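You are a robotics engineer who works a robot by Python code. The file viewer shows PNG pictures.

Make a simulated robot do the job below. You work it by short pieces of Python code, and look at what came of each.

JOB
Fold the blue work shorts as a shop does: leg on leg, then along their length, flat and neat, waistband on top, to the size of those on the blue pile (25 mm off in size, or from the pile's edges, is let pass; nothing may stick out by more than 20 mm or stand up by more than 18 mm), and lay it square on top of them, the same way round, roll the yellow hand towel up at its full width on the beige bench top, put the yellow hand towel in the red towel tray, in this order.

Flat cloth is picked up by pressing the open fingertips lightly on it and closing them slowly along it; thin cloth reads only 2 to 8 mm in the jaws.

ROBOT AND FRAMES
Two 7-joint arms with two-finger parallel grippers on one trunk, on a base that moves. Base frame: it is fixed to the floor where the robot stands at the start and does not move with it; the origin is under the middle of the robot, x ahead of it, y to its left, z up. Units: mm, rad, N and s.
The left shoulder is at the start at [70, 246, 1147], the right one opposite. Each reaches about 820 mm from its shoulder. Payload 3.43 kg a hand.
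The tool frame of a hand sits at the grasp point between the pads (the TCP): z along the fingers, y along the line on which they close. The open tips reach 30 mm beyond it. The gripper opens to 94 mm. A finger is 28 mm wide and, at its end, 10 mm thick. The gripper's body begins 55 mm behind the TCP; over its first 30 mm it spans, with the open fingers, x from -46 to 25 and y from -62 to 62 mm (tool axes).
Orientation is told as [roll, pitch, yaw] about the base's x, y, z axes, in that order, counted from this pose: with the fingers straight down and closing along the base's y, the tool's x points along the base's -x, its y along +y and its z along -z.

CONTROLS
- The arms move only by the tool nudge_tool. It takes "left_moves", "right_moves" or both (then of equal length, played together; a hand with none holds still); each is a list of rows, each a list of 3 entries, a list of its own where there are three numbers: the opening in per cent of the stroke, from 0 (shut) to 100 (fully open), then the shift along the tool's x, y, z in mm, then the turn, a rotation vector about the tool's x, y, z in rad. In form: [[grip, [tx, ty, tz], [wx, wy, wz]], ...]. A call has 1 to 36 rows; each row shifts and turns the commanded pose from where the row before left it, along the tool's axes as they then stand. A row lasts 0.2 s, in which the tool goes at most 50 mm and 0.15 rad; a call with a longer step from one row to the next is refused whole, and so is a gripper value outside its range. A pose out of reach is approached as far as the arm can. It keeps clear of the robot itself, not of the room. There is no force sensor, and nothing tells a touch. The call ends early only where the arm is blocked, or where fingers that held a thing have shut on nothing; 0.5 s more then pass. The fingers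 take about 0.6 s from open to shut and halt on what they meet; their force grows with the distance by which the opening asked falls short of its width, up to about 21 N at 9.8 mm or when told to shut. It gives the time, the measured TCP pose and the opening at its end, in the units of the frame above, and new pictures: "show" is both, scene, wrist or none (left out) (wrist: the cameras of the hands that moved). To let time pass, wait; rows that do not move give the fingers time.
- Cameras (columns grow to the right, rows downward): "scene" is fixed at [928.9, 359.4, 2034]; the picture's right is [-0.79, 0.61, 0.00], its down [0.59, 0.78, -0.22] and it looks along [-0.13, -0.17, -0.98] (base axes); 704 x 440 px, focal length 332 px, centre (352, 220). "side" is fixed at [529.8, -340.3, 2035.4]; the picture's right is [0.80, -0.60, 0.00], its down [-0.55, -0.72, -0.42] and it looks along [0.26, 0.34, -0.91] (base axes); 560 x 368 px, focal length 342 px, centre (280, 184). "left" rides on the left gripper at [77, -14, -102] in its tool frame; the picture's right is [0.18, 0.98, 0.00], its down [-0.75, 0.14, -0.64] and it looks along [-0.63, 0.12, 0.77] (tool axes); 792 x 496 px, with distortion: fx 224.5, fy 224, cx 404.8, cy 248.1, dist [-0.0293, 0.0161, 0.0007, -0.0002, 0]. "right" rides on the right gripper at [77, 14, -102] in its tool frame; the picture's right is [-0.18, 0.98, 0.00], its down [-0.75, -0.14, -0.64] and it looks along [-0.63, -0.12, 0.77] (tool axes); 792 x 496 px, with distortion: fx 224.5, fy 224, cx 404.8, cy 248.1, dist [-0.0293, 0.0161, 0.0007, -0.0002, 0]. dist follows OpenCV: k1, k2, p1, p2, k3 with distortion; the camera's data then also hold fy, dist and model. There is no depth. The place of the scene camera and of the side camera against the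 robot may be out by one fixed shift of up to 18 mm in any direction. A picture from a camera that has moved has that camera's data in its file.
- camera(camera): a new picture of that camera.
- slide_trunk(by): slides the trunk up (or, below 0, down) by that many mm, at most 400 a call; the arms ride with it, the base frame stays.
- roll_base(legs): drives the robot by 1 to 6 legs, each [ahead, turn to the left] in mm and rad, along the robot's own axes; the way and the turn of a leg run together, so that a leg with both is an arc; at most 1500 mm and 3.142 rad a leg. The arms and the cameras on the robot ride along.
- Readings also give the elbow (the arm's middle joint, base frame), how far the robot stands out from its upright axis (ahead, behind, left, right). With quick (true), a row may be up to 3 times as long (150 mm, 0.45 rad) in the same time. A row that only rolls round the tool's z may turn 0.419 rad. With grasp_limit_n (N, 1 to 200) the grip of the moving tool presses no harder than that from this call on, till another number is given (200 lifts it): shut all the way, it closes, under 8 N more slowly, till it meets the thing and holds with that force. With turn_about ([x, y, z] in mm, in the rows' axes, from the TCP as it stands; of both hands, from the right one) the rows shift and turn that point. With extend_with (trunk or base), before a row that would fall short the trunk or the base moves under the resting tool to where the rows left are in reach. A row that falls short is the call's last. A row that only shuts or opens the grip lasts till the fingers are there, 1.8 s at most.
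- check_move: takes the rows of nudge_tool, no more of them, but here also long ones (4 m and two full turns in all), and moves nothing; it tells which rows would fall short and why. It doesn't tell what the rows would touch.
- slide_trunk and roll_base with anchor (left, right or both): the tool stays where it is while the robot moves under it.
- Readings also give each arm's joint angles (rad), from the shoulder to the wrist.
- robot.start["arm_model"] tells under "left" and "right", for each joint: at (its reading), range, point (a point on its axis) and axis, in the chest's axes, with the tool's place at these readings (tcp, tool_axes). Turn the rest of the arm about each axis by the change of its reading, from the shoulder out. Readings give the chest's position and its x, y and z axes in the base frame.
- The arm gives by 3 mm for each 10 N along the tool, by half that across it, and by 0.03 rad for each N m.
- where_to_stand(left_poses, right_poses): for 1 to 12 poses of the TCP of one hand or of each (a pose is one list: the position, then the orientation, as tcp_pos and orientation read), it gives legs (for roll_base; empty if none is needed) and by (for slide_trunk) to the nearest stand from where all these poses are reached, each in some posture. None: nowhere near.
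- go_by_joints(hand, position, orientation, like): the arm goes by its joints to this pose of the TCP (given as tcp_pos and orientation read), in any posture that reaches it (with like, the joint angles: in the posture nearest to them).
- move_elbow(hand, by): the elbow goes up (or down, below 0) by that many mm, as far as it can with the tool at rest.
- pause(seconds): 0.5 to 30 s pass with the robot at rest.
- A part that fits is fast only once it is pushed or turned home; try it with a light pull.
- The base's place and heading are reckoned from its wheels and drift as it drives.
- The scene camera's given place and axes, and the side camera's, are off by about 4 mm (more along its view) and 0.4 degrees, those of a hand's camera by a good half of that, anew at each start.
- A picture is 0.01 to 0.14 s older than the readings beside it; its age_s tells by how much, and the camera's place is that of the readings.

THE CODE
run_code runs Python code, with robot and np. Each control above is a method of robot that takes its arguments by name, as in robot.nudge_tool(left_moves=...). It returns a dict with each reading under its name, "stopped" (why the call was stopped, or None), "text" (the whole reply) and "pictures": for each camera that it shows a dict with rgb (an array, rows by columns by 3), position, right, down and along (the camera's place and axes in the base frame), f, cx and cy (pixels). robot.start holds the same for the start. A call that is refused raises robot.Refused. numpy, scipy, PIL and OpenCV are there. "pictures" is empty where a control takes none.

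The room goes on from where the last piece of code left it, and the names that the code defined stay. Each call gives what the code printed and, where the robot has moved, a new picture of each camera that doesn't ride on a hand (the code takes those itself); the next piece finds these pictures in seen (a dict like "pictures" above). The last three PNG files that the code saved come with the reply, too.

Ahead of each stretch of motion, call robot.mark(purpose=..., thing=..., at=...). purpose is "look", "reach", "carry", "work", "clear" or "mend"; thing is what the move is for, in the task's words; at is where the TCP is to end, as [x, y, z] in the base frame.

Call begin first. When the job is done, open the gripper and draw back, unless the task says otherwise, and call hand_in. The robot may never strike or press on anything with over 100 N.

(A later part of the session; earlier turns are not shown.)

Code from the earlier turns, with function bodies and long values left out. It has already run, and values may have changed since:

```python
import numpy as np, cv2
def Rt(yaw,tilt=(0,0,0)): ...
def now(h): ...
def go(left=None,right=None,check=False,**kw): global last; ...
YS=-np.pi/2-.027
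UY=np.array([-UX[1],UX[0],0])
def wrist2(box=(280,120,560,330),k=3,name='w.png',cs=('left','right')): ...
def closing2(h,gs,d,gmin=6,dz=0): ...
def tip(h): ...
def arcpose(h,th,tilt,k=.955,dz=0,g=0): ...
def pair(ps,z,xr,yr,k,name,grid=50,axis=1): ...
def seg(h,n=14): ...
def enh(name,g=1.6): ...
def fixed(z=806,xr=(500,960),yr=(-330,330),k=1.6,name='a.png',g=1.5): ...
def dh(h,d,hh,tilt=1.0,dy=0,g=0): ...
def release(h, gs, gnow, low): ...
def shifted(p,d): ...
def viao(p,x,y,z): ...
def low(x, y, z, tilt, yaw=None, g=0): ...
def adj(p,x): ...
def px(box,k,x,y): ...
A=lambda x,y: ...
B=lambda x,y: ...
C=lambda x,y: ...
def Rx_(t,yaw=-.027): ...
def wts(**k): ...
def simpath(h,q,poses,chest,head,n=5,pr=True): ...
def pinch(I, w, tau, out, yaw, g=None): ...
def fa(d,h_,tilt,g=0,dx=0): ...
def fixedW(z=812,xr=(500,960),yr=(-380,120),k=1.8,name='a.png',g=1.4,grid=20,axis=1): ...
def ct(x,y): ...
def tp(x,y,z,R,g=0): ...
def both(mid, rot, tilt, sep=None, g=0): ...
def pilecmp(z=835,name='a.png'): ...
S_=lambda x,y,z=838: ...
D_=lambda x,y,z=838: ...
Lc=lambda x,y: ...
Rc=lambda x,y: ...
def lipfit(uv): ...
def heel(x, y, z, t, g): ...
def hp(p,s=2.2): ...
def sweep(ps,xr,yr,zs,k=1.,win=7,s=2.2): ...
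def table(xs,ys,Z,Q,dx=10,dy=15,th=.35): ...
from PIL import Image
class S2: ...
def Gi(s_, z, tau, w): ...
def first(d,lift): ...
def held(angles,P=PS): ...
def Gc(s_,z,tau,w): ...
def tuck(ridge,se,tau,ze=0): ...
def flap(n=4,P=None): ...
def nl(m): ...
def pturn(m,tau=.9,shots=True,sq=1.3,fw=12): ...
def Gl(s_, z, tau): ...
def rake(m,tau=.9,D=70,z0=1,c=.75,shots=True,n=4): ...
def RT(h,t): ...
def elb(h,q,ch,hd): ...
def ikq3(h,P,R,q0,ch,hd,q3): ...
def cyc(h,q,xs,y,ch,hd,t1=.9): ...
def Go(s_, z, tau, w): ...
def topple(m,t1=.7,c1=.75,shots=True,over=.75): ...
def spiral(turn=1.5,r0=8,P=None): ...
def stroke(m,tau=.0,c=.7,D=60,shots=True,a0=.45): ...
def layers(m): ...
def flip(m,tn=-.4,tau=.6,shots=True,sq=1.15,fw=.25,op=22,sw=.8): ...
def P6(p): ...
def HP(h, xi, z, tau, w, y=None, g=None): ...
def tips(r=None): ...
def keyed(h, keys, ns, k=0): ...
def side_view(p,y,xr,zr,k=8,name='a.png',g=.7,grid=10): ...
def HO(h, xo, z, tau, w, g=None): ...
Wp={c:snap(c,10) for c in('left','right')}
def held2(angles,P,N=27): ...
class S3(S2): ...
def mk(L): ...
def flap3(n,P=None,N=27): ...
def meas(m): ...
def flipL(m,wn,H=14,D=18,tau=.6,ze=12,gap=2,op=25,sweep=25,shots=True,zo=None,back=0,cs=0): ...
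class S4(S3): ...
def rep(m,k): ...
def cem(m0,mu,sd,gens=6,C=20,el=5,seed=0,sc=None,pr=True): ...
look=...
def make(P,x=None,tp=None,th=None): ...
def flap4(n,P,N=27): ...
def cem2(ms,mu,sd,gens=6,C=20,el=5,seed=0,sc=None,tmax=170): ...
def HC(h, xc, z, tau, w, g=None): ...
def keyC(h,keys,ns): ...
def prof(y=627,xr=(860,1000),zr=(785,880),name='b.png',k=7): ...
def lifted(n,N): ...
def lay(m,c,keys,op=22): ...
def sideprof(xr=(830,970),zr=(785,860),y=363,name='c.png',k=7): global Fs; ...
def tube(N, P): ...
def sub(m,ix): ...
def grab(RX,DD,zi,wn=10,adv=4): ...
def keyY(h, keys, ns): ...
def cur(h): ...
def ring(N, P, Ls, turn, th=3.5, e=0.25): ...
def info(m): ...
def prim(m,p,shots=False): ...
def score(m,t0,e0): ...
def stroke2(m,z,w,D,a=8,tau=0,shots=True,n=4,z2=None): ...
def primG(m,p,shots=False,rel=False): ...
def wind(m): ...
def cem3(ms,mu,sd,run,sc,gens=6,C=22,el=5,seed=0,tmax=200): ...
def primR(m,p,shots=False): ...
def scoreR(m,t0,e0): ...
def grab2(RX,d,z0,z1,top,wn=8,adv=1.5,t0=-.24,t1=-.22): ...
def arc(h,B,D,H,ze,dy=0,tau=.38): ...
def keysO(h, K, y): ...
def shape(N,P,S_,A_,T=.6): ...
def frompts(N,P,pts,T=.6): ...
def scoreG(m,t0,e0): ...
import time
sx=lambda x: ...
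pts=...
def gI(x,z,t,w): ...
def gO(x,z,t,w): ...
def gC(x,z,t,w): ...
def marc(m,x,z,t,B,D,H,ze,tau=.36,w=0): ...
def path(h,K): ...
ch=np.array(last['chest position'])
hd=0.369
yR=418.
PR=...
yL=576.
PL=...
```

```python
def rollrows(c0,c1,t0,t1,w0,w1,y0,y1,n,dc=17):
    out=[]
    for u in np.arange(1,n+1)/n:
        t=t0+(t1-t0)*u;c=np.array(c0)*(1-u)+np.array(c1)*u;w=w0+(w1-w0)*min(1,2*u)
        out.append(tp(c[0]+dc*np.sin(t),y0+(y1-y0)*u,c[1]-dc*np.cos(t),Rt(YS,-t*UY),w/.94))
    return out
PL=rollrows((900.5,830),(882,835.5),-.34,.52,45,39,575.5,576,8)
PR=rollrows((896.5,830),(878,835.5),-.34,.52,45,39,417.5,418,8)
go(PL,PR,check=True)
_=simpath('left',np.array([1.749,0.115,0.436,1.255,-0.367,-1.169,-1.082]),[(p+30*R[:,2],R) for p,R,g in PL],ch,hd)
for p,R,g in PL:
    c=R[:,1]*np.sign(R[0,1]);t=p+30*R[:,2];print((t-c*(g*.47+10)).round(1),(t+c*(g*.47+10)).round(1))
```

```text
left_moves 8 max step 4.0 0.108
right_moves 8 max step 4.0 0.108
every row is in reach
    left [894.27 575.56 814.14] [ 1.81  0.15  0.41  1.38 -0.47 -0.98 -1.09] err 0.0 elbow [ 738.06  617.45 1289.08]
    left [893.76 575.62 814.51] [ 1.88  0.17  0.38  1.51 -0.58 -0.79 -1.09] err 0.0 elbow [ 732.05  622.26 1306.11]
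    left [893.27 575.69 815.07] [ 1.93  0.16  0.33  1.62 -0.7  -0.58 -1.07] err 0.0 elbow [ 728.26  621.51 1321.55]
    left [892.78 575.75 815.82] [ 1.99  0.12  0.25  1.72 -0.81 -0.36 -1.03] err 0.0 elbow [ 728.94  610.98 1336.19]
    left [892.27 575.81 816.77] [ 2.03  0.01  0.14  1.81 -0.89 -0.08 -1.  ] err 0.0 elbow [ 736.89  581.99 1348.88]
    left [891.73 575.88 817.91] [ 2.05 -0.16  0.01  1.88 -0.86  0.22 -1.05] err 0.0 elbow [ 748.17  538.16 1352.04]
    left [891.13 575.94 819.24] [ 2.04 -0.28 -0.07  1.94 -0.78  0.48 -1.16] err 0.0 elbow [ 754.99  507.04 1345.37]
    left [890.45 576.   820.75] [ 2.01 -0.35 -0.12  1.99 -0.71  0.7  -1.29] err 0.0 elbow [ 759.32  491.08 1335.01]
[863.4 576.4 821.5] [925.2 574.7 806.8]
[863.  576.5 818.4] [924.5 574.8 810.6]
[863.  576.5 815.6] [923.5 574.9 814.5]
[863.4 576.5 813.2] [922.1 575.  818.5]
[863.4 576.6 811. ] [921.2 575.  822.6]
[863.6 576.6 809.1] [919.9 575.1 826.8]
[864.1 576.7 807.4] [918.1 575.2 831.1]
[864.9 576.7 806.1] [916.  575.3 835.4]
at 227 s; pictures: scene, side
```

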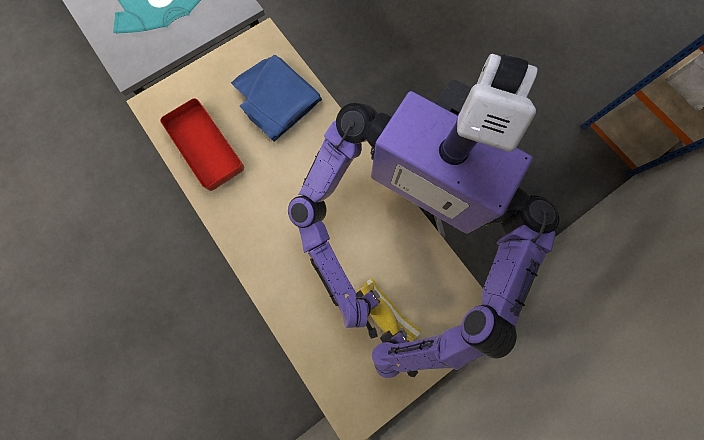

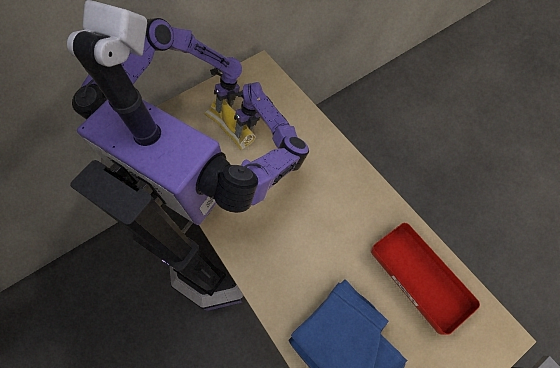

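```python
robot.mark(purpose="work",thing="yellow hand towel",at=[float(v) for v in PL[-1][0].round()])
r=go(PL[:6],PR[:6]);tips()
if r['left_elbow'][1]<600 and not r['stopped']:
    r=go(PL[6:],PR[6:]);tips()
look((240,40,540,320));prof(622,(810,950),(780,890))
pair([Wp['left'],Wp['right']],825,(780,970),(340,650),2.6,'c.png',grid=10,axis=1)
```

```text
t 229.3 stopped None base [507.0, 232.7, 0.37]
  left [880.8, 575.2, 846.6] [0.307, 0.0, -1.597] w 39.4 q [2.053, -0.202, -0.014, 1.888, -0.916, 0.255, -0.976] meas-cmd [-1.92 -0.92  0.07]
  right [878.4, 417.9, 849.1] [0.309, 0.004, -1.599] w 38.6 q [1.084, 0.159, 1.419, 1.609, 0.218, 1.805, -0.162] meas-cmd [-0.32 -0.22  2.57]
   left near tip [871.1 575.5 812. ] far tip [908.6 574.5 824. ] w 39.4 elbow [750.0, 527.0, 1352.0]
   right near tip [869.1 418.3 814.7] far tip [905.9 417.2 826.4] w 38.6 elbow [903.0, 102.0, 1107.0]
t 230.3 stopped None base [507.0, 232.7, 0.37]
  left [874.0, 575.0, 847.9] [0.52, -0.002, -1.597] w 39.1 q [2.009, -0.335, -0.117, 1.995, -0.7, 0.696, -1.302] meas-cmd [-1.55 -1.4   1.12]
  right [871.4, 417.5, 850.2] [0.525, 0.01, -1.599] w 37.9 q [1.136, 0.082, 1.278, 1.635, 0.03, 1.904, -0.035] meas-cmd [-0.15 -0.9   3.42]
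   left near tip [871.9 575.  812.2] far tip [905.9 574.1 831.6] w 39.1 elbow [759.0, 493.0, 1337.0]
   right near tip [870.  417.9 814.7] far tip [902.8 416.8 833.7] w 37.9 elbow [901.0, 124.0, 1117.0]
at 230 s; pictures: scene, side, a.png, b.png, c.png
```

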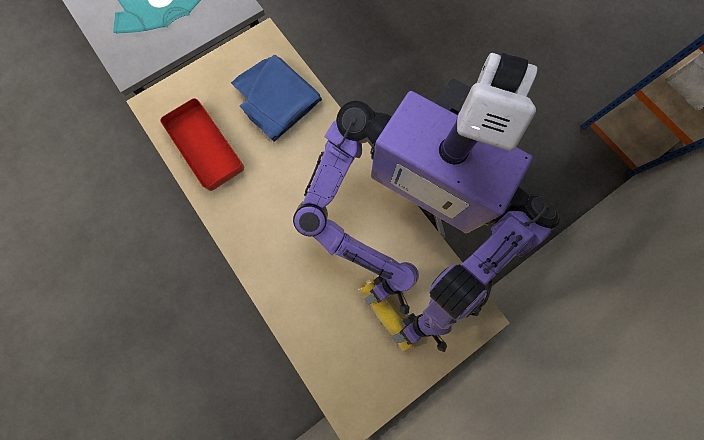

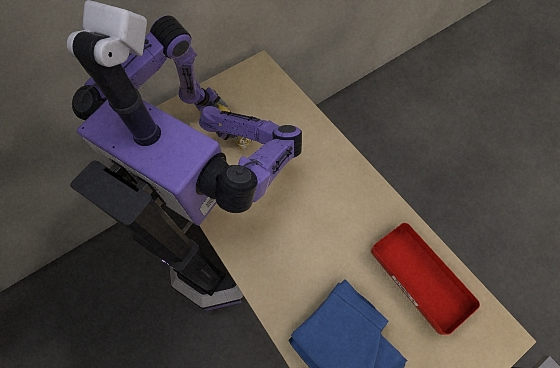

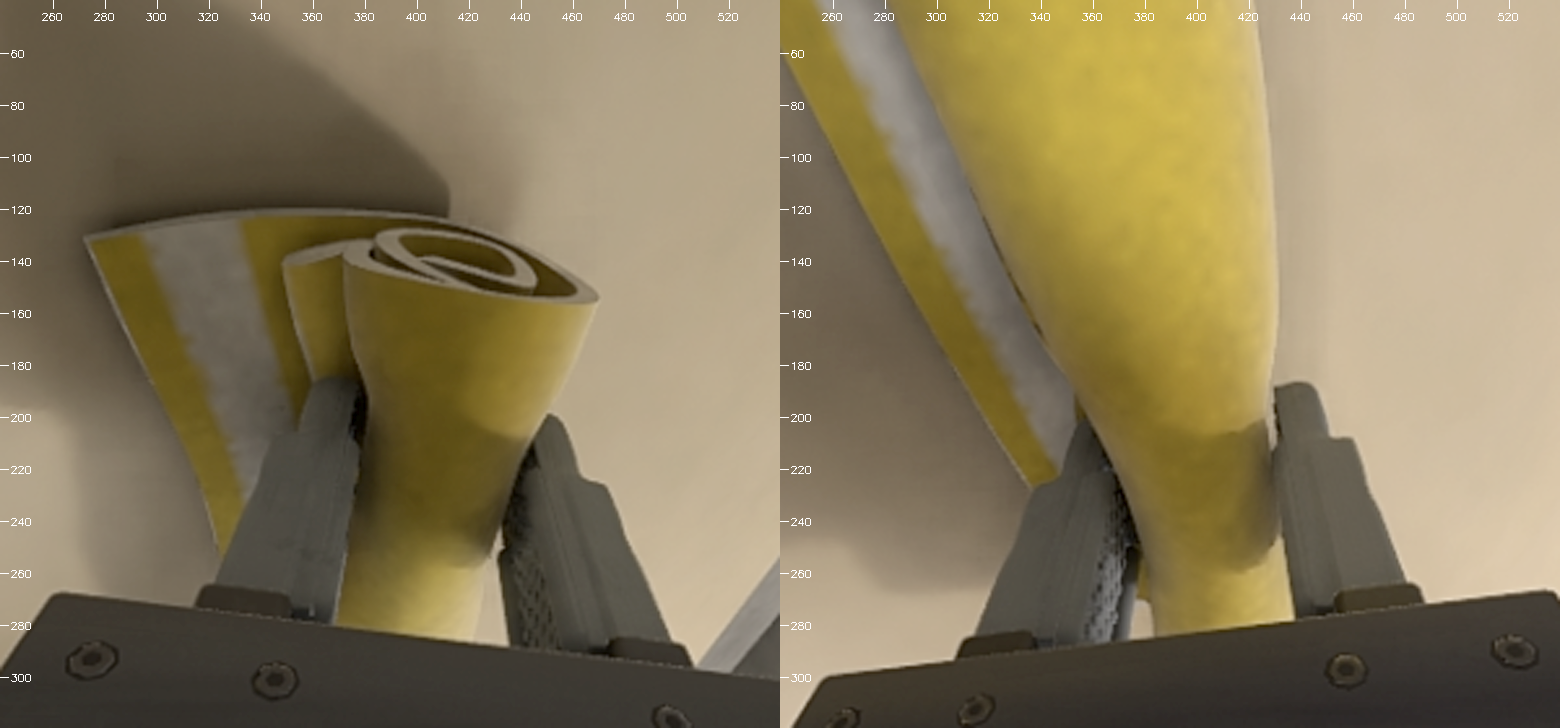

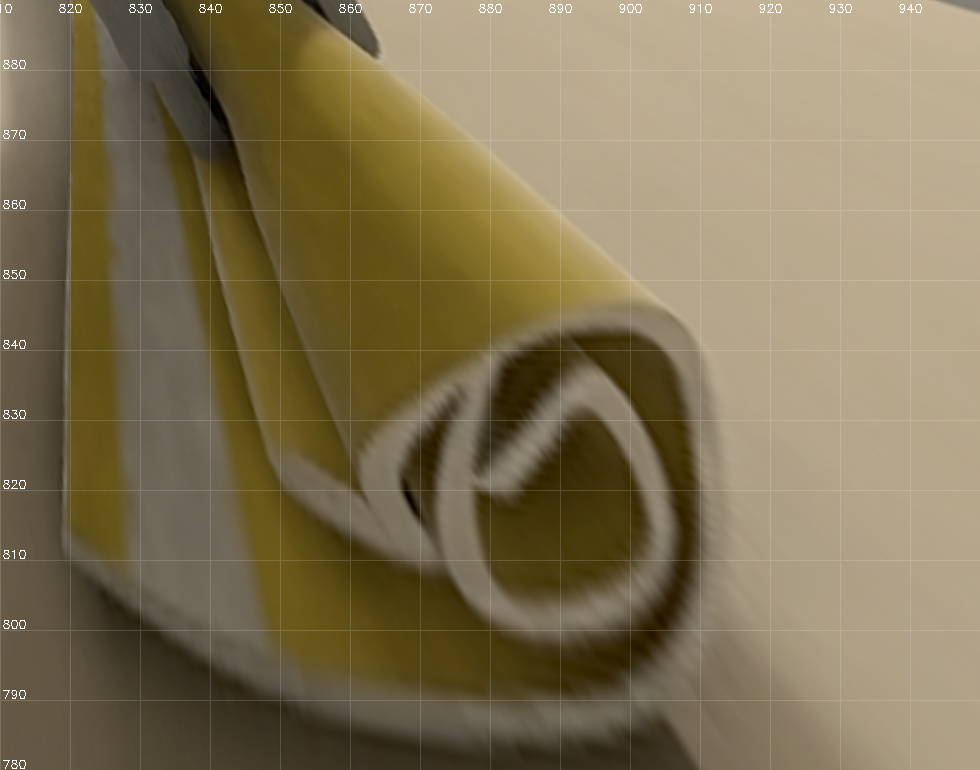

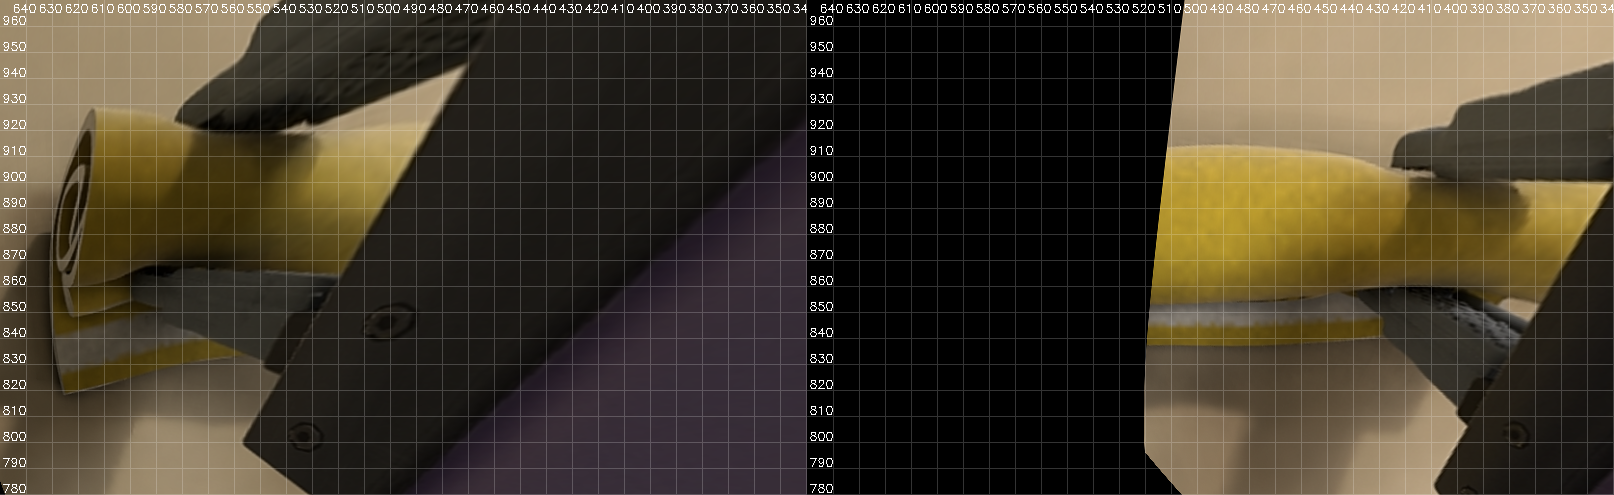

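```python
K=[(904,836,.43,47),(899,842,.33,58),(888,845.5,.23,68),(873,846,.13,75),(859,845.5,.05,78),(848,844.5,0,80),(846,852,-.02,82),(852,868,-.05,85),(868,880,-.08,88)]
PL=keysO('left',K,[575.5,575.5,576,576,576.5,577,577,577,576.5])
PR=keysO('right',[(x-3,z+.5,t,w) for x,z,t,w in K],[418,418,418.5,418.5,419,419.5,419.5,419.5,419])
robot.mark(purpose="work",thing="yellow hand towel",at=[float(v) for v in PL[-1][0].round()])
go(PL,PR,check=True)
_=simpath('left',np.array([2.009,-0.335,-0.117,1.995,-0.7,0.696,-1.302]),[(p+30*R[:,2],R) for p,R,g in PL],ch,hd)
```

```text
left_moves 9 max step 20.4 0.1
right_moves 9 max step 20.4 0.1
every row is in reach
    left [882.63 574.92 826.2 ] [ 2.06 -0.29 -0.08  1.99 -0.75  0.53 -1.21] err 0.0 elbow [ 752.99  503.26 1351.44]
    left [871.55 574.76 832.6 ] [ 2.11 -0.21 -0.02  2.   -0.81  0.34 -1.12] err 0.0 elbow [ 744.14  523.15 1367.4 ]
    left [854.88 575.11 837.75] [ 2.15 -0.1   0.04  2.01 -0.85  0.14 -1.07] err 0.0 elbow [ 733.18  549.73 1378.9 ]
    left [835.8  575.   841.14] [ 2.17  0.    0.1   2.01 -0.84 -0.06 -1.05] err 0.0 elbow [ 722.15  575.79 1384.05]
    left [820.03 575.45 843.55] [ 2.17  0.07  0.13  2.01 -0.81 -0.2  -1.05] err 0.0 elbow [ 714.49  592.81 1384.98]
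    left [807.99 575.92 844.5 ] [ 2.17  0.1   0.15  2.02 -0.78 -0.27 -1.06] err 0.0 elbow [ 710.91  600.25 1384.98]
    left [804.99 575.89 852.82] [ 2.19  0.12  0.16  2.03 -0.76 -0.33 -1.06] err 0.0 elbow [ 705.02  604.86 1390.55]
    left [809.54 575.85 870.12] [ 2.23  0.17  0.2   2.02 -0.7  -0.45 -1.07] err 0.0 elbow [ 694.61  613.32 1398.78]
    left [824.12 575.32 883.52] [ 2.23  0.2   0.24  1.97 -0.63 -0.58 -1.08] err 0.0 elbow [ 690.63  619.05 1399.37]
at 230 s; pictures: scene, side
```

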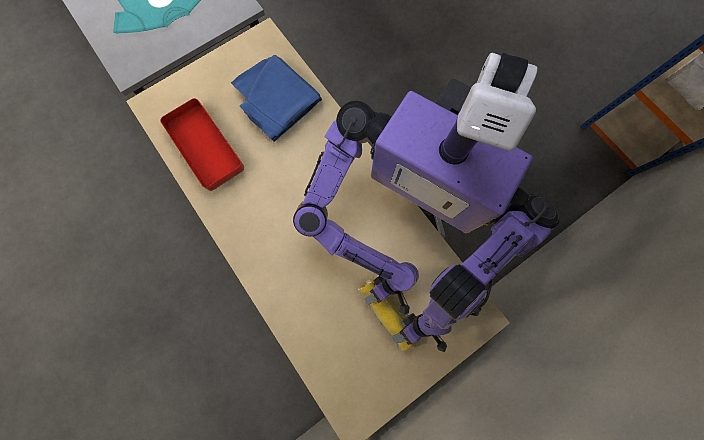

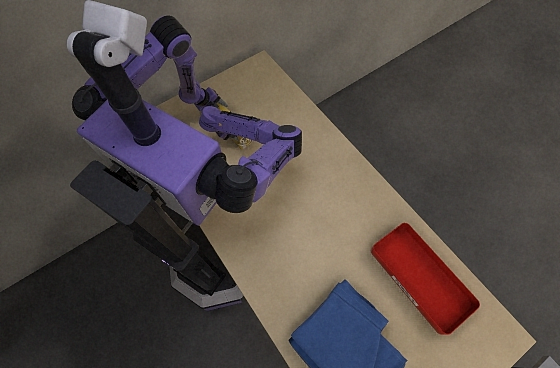

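```python
r=go(PL[:6],PR[:6]);tips()
look((260,40,560,320));prof(624,(790,930),(780,880))
pair([Wp['left'],Wp['right']],825,(760,950),(340,650),2.6,'c.png',grid=10,axis=1)
```

```text
t 232.3 stopped None base [507.0, 232.7, 0.37]
  left [806.8, 574.2, 875.2] [0.002, 0.0, -1.597] w 80.6 q [2.176, 0.075, 0.134, 2.028, -0.724, -0.248, -1.114] meas-cmd [-1.19 -1.72  0.7 ]
  right [805.3, 417.1, 875.7] [0.002, -0.002, -1.599] w 78.2 q [1.012, 0.171, 1.552, 1.71, 0.414, 1.868, -0.213] meas-cmd [ 0.31 -1.32  0.7 ]
   left near tip [766.6 575.3 845.1] far tip [847.1 573.1 845.3] w 80.6 elbow [713.0, 593.0, 1387.0]
   right near tip [766.3 418.1 845.6] far tip [844.4 415.9 845.8] w 78.2 elbow [896.0, 96.0, 1093.0]
at 232 s; pictures: scene, side, a.png, b.png, c.png
```

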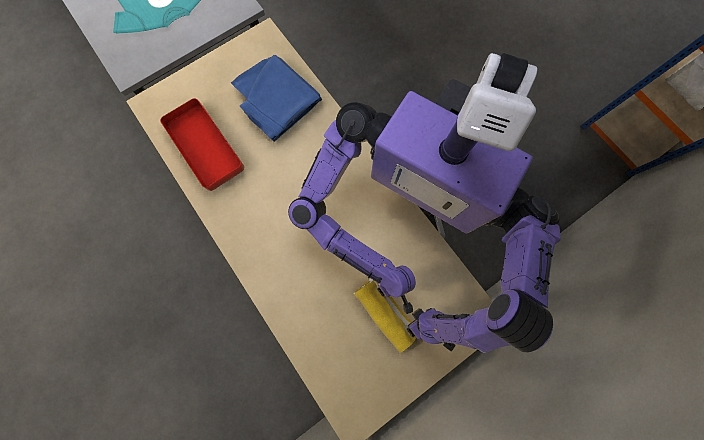

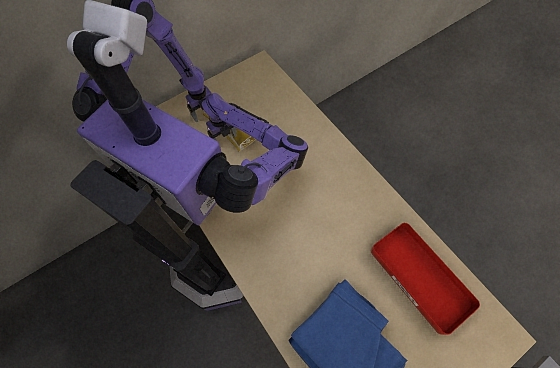

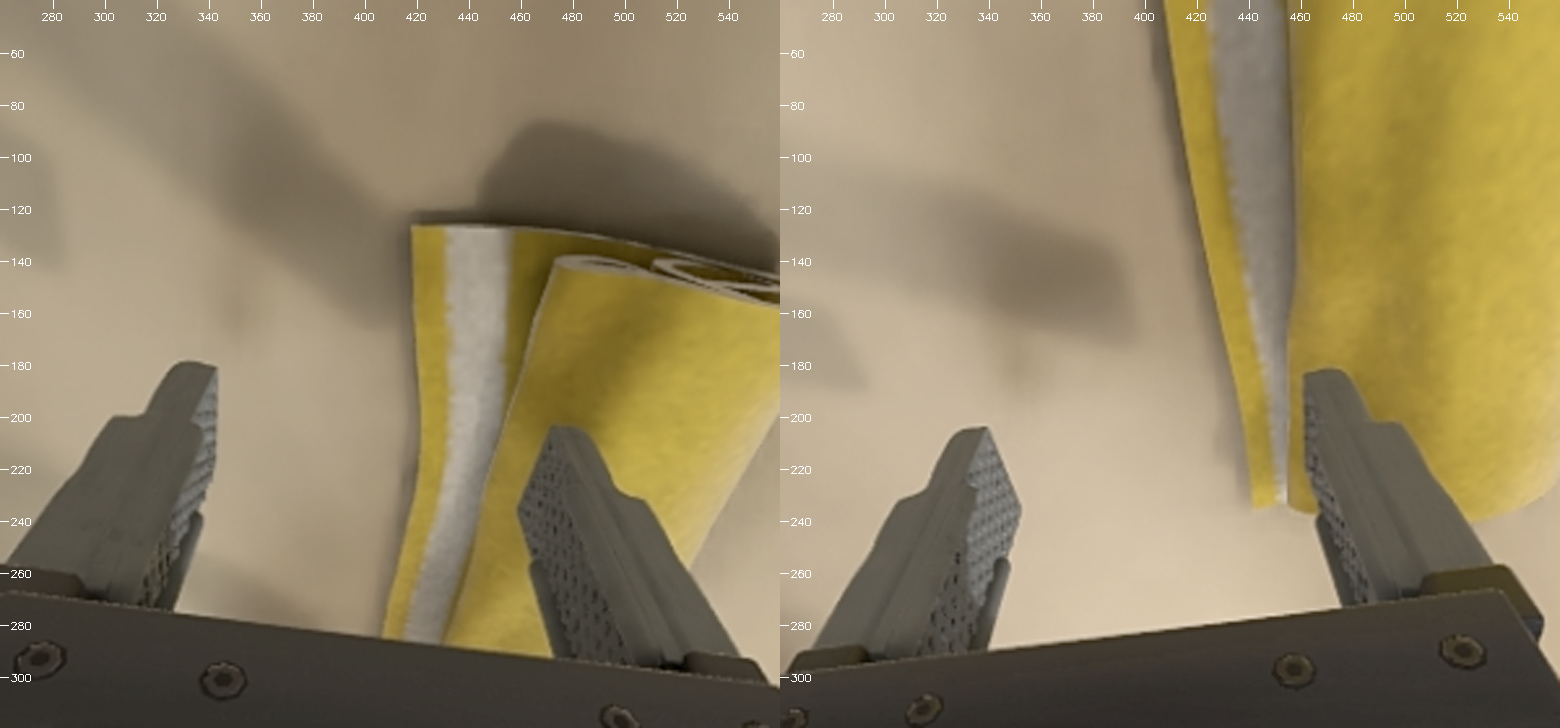

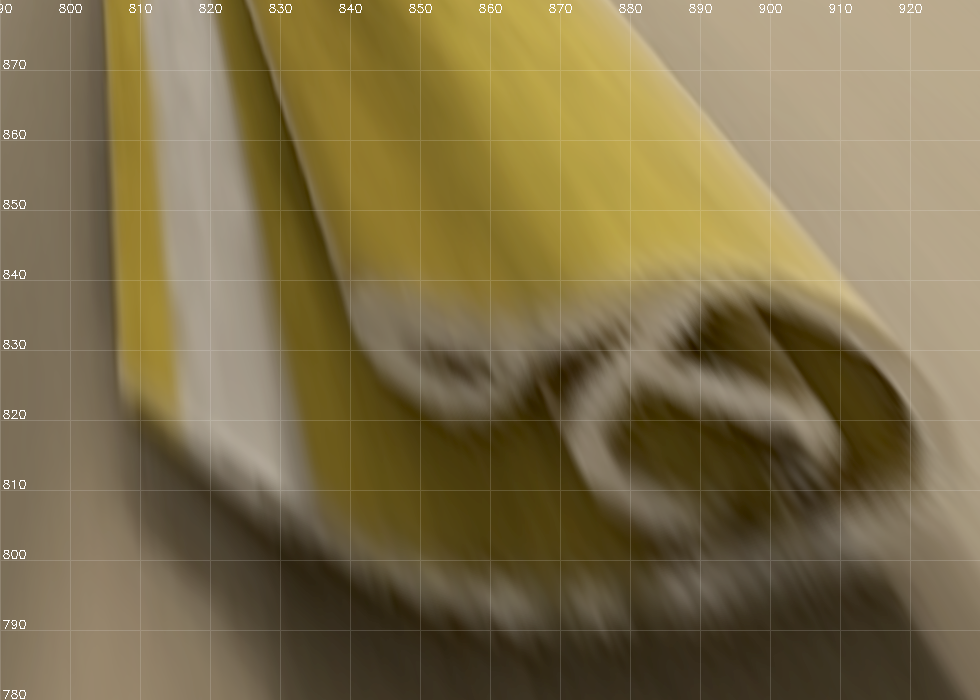

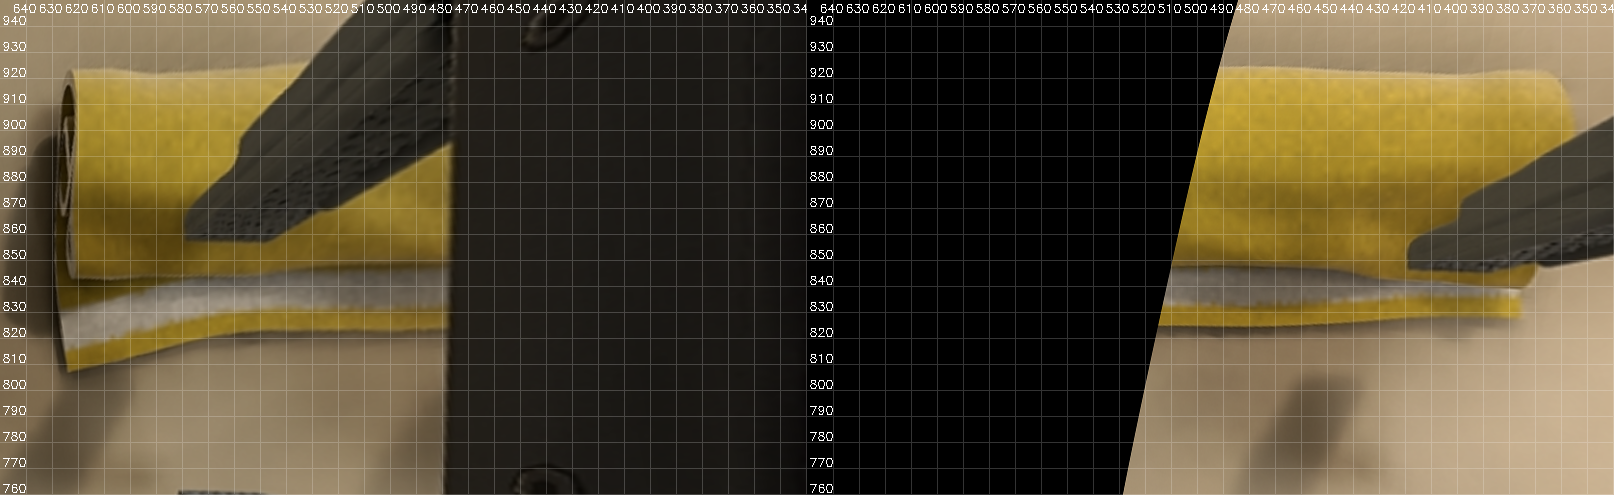

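```python
rng=np.random.default_rng(1)
def randP(n): return [dict(h=rng.uniform(3.3,4.6),Lb=rng.uniform(18,30),pl=rng.uniform(0,.7),ty=rng.uniform(.15,.8),sl=rng.choice([0,.3,.6,.9]),mb=rng.uniform(.35,.7),mc=rng.uniform(.5,1.1),mf=rng.uniform(.9,1.3),rb=0.) for _ in range(n)]
def obs(m):
    out=[]
    for b in range(m.B):
        x=m.x[b];i0=np.nonzero(x.imag>m.h[b]*.5+3)[0];i0=i0.max()+1 if len(i0) else 1
        i1=np.argmin(x.real);r=x[:max(i1,1)+1];out.append((r.real.max()-x.real.min()+m.h[b],x.imag.max()+m.h[b]/2,x[-1].real-x.real.min()+m.h[b]/2))
    return np.array(out)
def ring0(P,N=27):
    m=S4(P,N=N);from scipy.interpolate import splprep,splev
    p=np.array([(sx(x),z-800) for x,z in pts],float);tck,_=splprep(p.T,s=0,k=2);q=np.array(splev(np.linspace(0,1,600),tck));z=q[0]+1j*np.maximum(q[1],1.75)
    z=np.r_[z,z[-1]+np.arange(1,4000)*.1];x=[z[0]];i=0
    while len(x)<N:
        i+=1
        if abs(z[i]-x[-1])>=m.ds:x.append(x[-1]+(z[i]-x[-1])/abs(z[i]-x[-1])*m.ds)
    x=np.array(x);m.x=np.tile(x,(m.B,1));m.x=m.x.real+1j*(m.x.imag-1.75)*(m.h[:,None]/3.5)**.3+1j*m.h[:,None]/2
    t=np.diff(m.x,axis=1);th=np.angle(t[:,1:]/t[:,:-1]);m.tp=th*.9;m.move(m.g,.6);m.shot();return m
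T0=time.time();Pr=randP(60);m=ring0(Pr);o0=obs(m);t0_=m.turns()
for b in np.argsort(np.abs(o0[:,1]-35)+np.abs(o0[:,0]-56)+30*np.abs(t0_-1.45))[:14]: print({k:round(float(v),2) for k,v in Pr[b].items()},o0[b].round(),t0_[b])
print(time.time()-T0, m.x[0,-1])
```

```text
{'h': 3.86, 'Lb': 19.47, 'pl': 0.68, 'ty': 0.6, 'sl': 0.6, 'mb': 0.48, 'mc': 1.07, 'mf': 1.22, 'rb': 0.0} [ 56.  27. 296.] 1.32
{'h': 4.01, 'Lb': 18.33, 'pl': 0.53, 'ty': 0.5, 'sl': 0.3, 'mb': 0.47, 'mc': 0.97, 'mf': 1.02, 'rb': 0.0} [ 55.  28. 296.] 1.28
{'h': 4.29, 'Lb': 25.16, 'pl': 0.64, 'ty': 0.6, 'sl': 0.3, 'mb': 0.38, 'mc': 0.79, 'mf': 0.99, 'rb': 0.0} [ 56.  36. 301.] 1.05
{'h': 3.33, 'Lb': 26.08, 'pl': 0.64, 'ty': 0.69, 'sl': 0.3, 'mb': 0.58, 'mc': 0.65, 'mf': 1.21, 'rb': 0.0} [ 53.  35. 298.] 1.12
{'h': 3.66, 'Lb': 24.6, 'pl': 0.39, 'ty': 0.47, 'sl': 0.3, 'mb': 0.55, 'mc': 1.08, 'mf': 1.08, 'rb': 0.0} [ 56.  35. 304.] 1.0
{'h': 3.45, 'Lb': 22.32, 'pl': 0.07, 'ty': 0.54, 'sl': 0.0, 'mb': 0.44, 'mc': 0.67, 'mf': 0.94, 'rb': 0.0} [ 56.  35. 306.] 1.0
{'h': 3.3, 'Lb': 22.39, 'pl': 0.04, 'ty': 0.57, 'sl': 0.0, 'mb': 0.37, 'mc': 0.54, 'mf': 0.93, 'rb': 0.0} [ 56.  35. 306.] 1.0
{'h': 3.87, 'Lb': 25.59, 'pl': 0.27, 'ty': 0.59, 'sl': 0.9, 'mb': 0.42, 'mc': 0.71, 'mf': 1.12, 'rb': 0.0} [ 57.  35. 303.] 1.0
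{'h': 3.92, 'Lb': 25.67, 'pl': 0.27, 'ty': 0.79, 'sl': 0.9, 'mb': 0.45, 'mc': 0.99, 'mf': 1.09, 'rb': 0.0} [ 57.  35. 303.] 1.0
{'h': 4.55, 'Lb': 25.75, 'pl': 0.66, 'ty': 0.38, 'sl': 0.6, 'mb': 0.61, 'mc': 0.54, 'mf': 0.97, 'rb': 0.0} [ 57.  34. 300.] 1.02
{'h': 4.4, 'Lb': 25.27, 'pl': 0.56, 'ty': 0.56, 'sl': 0.0, 'mb': 0.48, 'mc': 0.96, 'mf': 0.91, 'rb': 0.0} [ 56.  37. 302.] 1.01
{'h': 3.79, 'Lb': 26.7, 'pl': 0.46, 'ty': 0.43, 'sl': 0.3, 'mb': 0.65, 'mc': 0.88, 'mf': 1.22, 'rb': 0.0} [ 55.  36. 303.] 1.0
{'h': 4.19, 'Lb': 23.28, 'pl': 0.29, 'ty': 0.61, 'sl': 0.3, 'mb': 0.53, 'mc': 0.66, 'mf': 1.06, 'rb': 0.0} [ 58.  35. 303.] 1.0
{'h': 3.65, 'Lb': 24.92, 'pl': 0.56, 'ty': 0.32, 'sl': 0.0, 'mb': 0.64, 'mc': 0.95, 'mf': 0.95, 'rb': 0.0} [ 57.  33. 302.] 1.02
0.8923985958099365 (453.3590257269936+1.9761440560551666j)
at 232 s; pictures: none, as the robot has not moved
```

```python
K=[(798,846,.08,56),(827,840,.16,37),(835,824,.2,30),(835,809,.2,30),(839.5,808.6,.2,23),(843,808.7,.2,16),(845.5,809.2,.2,10)]
yL,yR=576.,417.
PL=[HP('left',*k,y=yL) for k in K]+[tp(850.5,yL,810.3,Rt(YS,-.2*UY),0),tp(850.5,yL,810.8,Rt(YS,-.18*UY),0)]
PR=[HP('right',k[0]-1.5,*k[1:],y=yR) for k in K]+[tp(849,yR,810.3,Rt(YS,-.2*UY),0),tp(849,yR,810.8,Rt(YS,-.18*UY),0)]
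robot.mark(purpose="mend",thing="yellow hand towel",at=[float(v) for v in PL[-1][0].round()])
go(PL,PR,check=True)
r=go(PL,PR);tips()
look((280,40,580,320));prof(624,(800,940),(780,880))
pair([Wp['left'],Wp['right']],820,(780,970),(340,650),2.6,'c.png',grid=10,axis=1)
```

```text
left_moves 9 max step 17.9 0.08
right_moves 9 max step 17.9 0.08
every row is in reach
t 240.3 stopped None base [507.0, 232.7, 0.37]
  left [843.8, 574.2, 842.2] [0.187, 0.0, -1.599] w 4.1 q [2.063, -0.089, 0.045, 1.941, -0.791, 0.094, -1.121] meas-cmd [-1.33 -1.94  1.88]
  right [843.2, 415.4, 842.2] [0.183, -0.004, -1.599] w 7.2 q [1.018, 0.157, 1.464, 1.628, 0.271, 1.813, -0.182] meas-cmd [-0.43 -1.74  1.88]
   left near tip [847.4 574.1 812.3] far tip [851.4 574.  813.1] w 4.1 elbow [742.0, 556.0, 1357.0]
   right near tip [845.1 415.2 812. ] far tip [852.2 415.  813.4] w 7.2 elbow [895.0, 99.0, 1092.0]
at 240 s; pictures: scene, side, a.png, b.png, c.png
```

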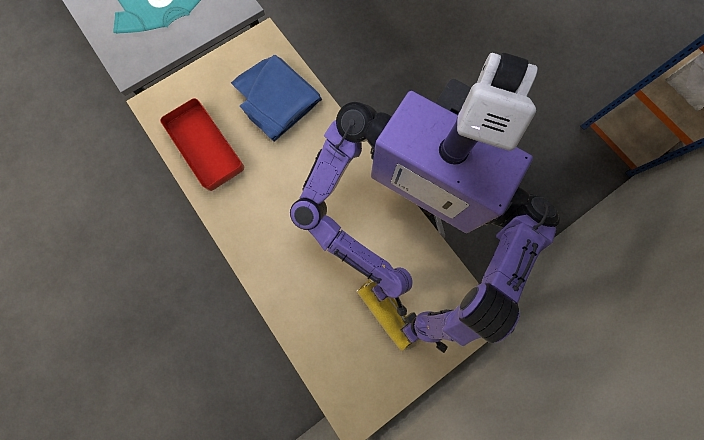

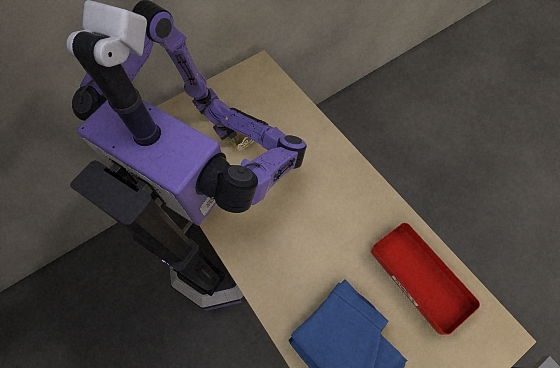

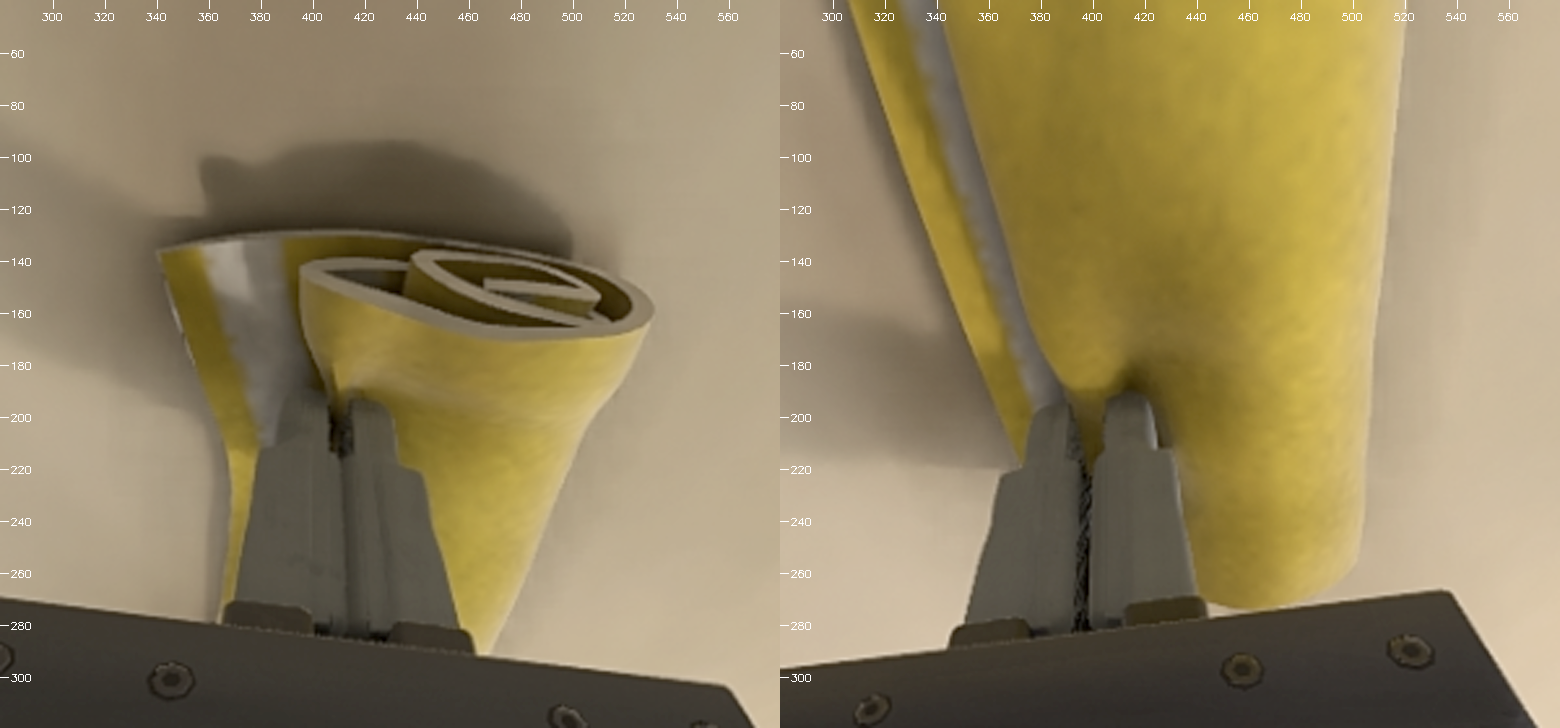

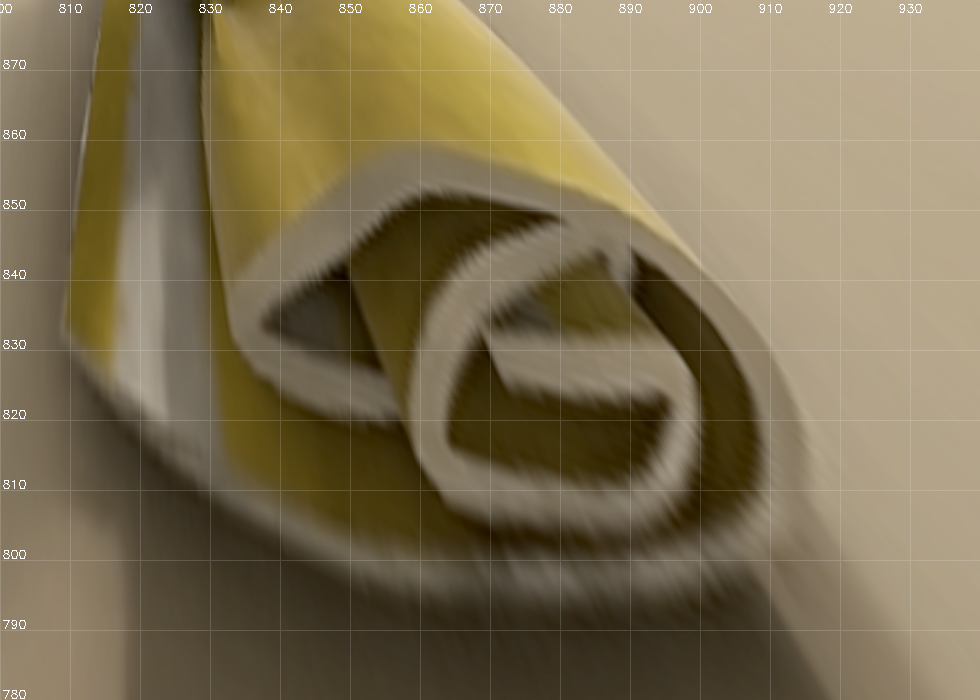

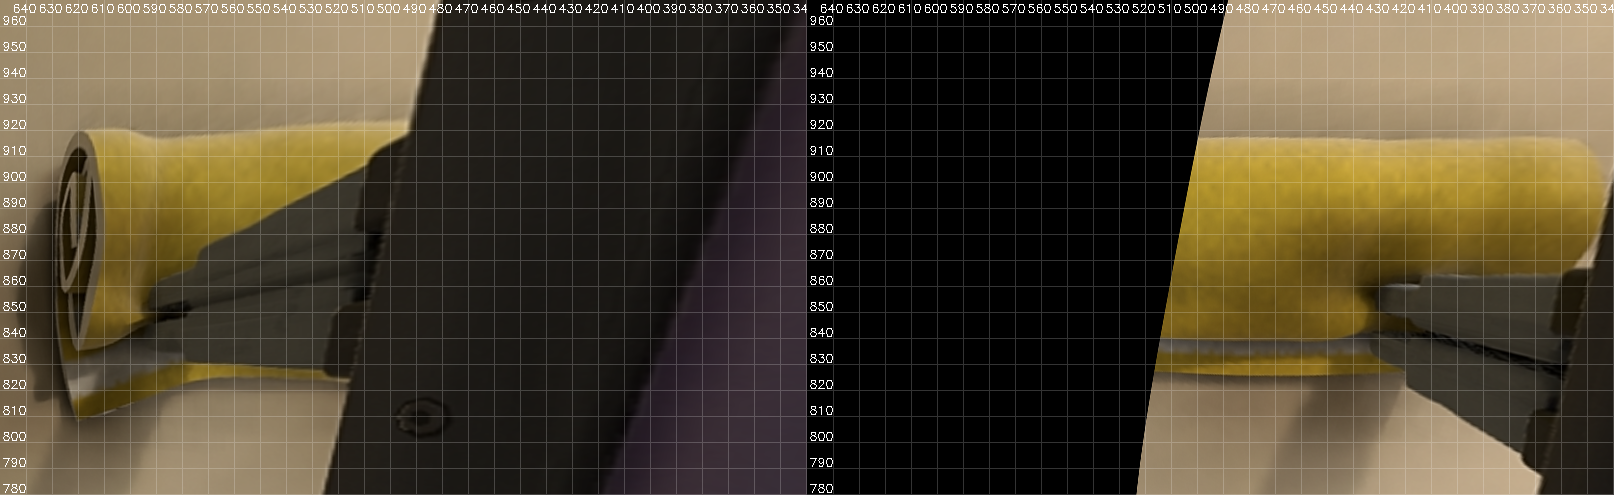

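```python
K=[(851,824,.15),(856,839,.09),(868,849,.02),(882,852,-.05),(894,851,-.12)]
PL=[tp(x,576-(x-850)*.03,z,Rt(YS,-t*UY),0) for x,z,t in K];PR=[tp(x-2,417-(x-850)*.03,z,Rt(YS,-t*UY),0) for x,z,t in K]
robot.mark(purpose="mend",thing="yellow hand towel",at=[float(v) for v in PL[-1][0].round()])
go(PL,PR,check=True)
r=go(PL,PR);tips()
look((280,40,580,320));prof(622,(830,970),(780,885))
pair([Wp['left'],Wp['right']],825,(800,990),(340,650),2.6,'/tmp/c1.bmp',grid=10,axis=1)
sideprof((830,970),(780,885),y=364,name='/tmp/c2.bmp',k=4.7)
a=np.array(Image.open('/tmp/c1.bmp'));b=np.array(Image.open('/tmp/c2.bmp'));H=max(len(a),len(b));Image.fromarray(np.hstack([np.pad(a,((0,H-len(a)),(0,0),(0,0))),np.pad(b,((0,H-len(b)),(0,0),(0,0)))])).save('c.png')
```

```text
left_moves 5 max step 17.4 0.07
right_moves 5 max step 17.4 0.07
every row is in reach
t 241.9 stopped None base [507.0, 232.7, 0.37]
  left [896.4, 573.0, 880.6] [-0.115, -0.005, -1.595] w 3.6 q [1.997, 0.152, 0.346, 1.597, -0.494, -0.784, -1.124] meas-cmd [-1.19 -1.58 -0.18]
  right [896.0, 414.3, 881.6] [-0.12, 0.004, -1.597] w 2.6 q [1.054, 0.239, 1.667, 1.497, 0.632, 1.799, -0.496] meas-cmd [ 0.41 -1.28  0.82]
   left near tip [891.2 573.  851. ] far tip [894.7 572.9 850.6] w 3.6 elbow [725.0, 615.0, 1341.0]
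   right near tip [891.1 414.5 852. ] far tip [893.7 414.5 851.7] w 2.6 elbow [909.0, 79.0, 1107.0]
at 242 s; pictures: scene, side, a.png, b.png
```

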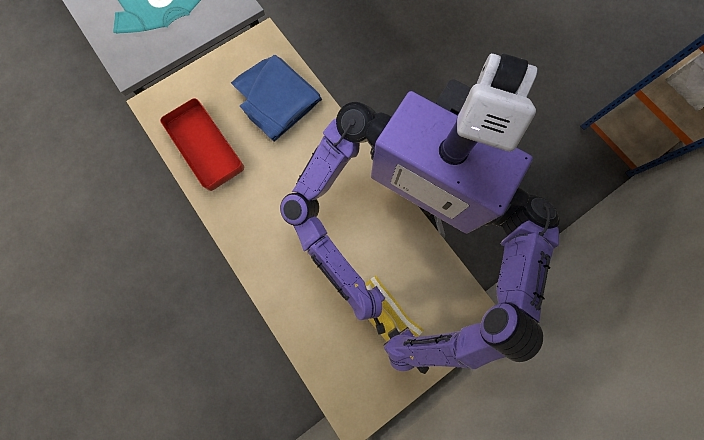

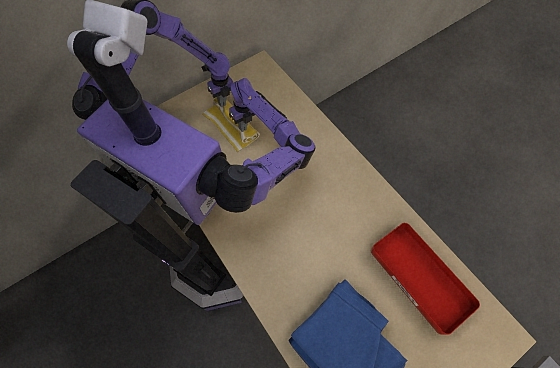

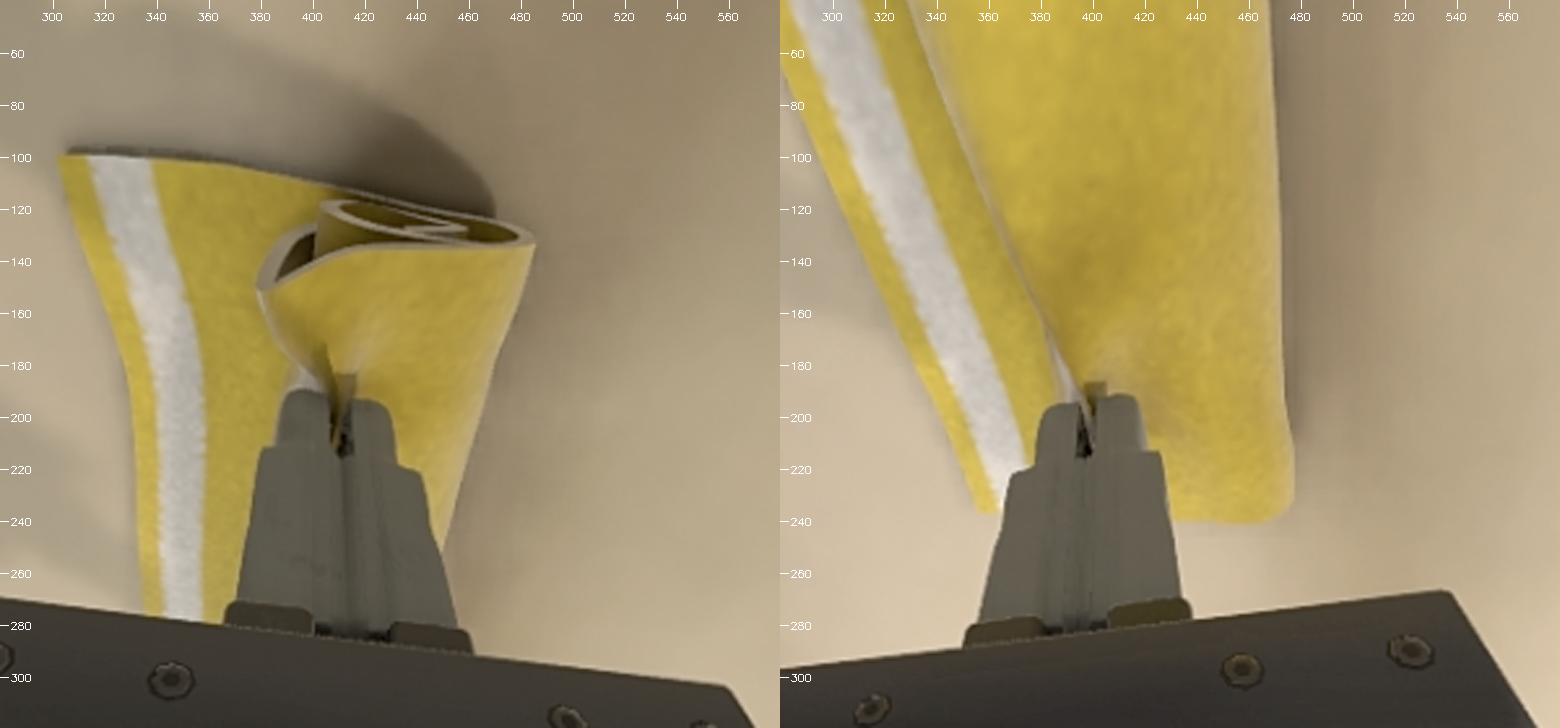

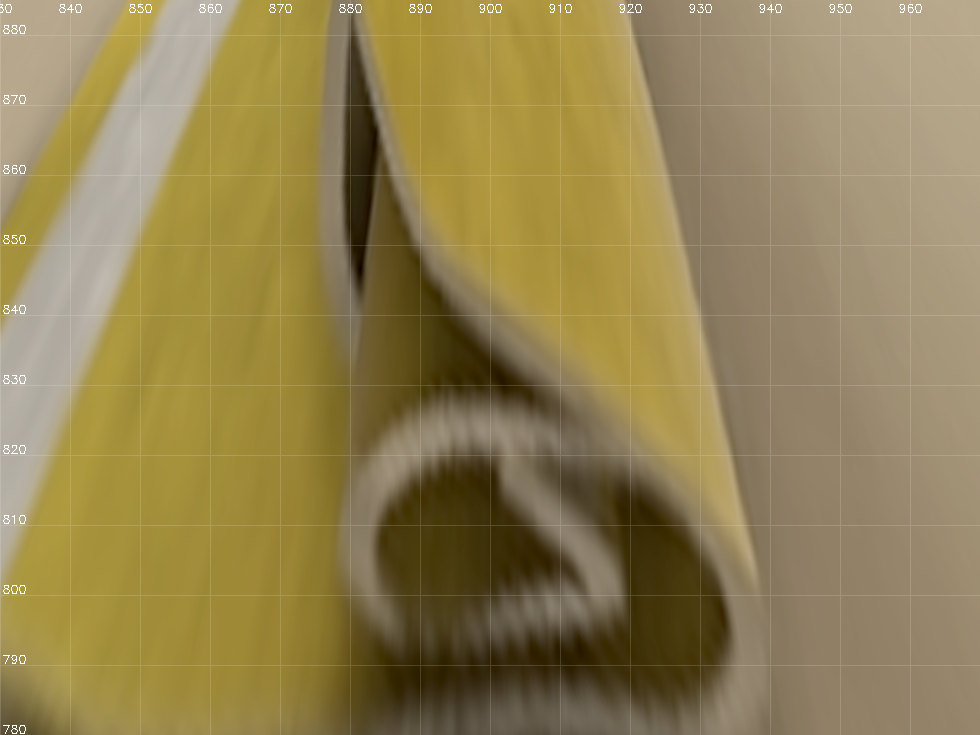

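```python
pair([Wp['left'],Wp['right']],825,(800,990),(340,650),2.6,'a.png',grid=10,axis=1)
sideprof((830,970),(780,885),y=364,name='b.png',k=6)
```

```text
at 242 s; pictures: a.png, b.png
```

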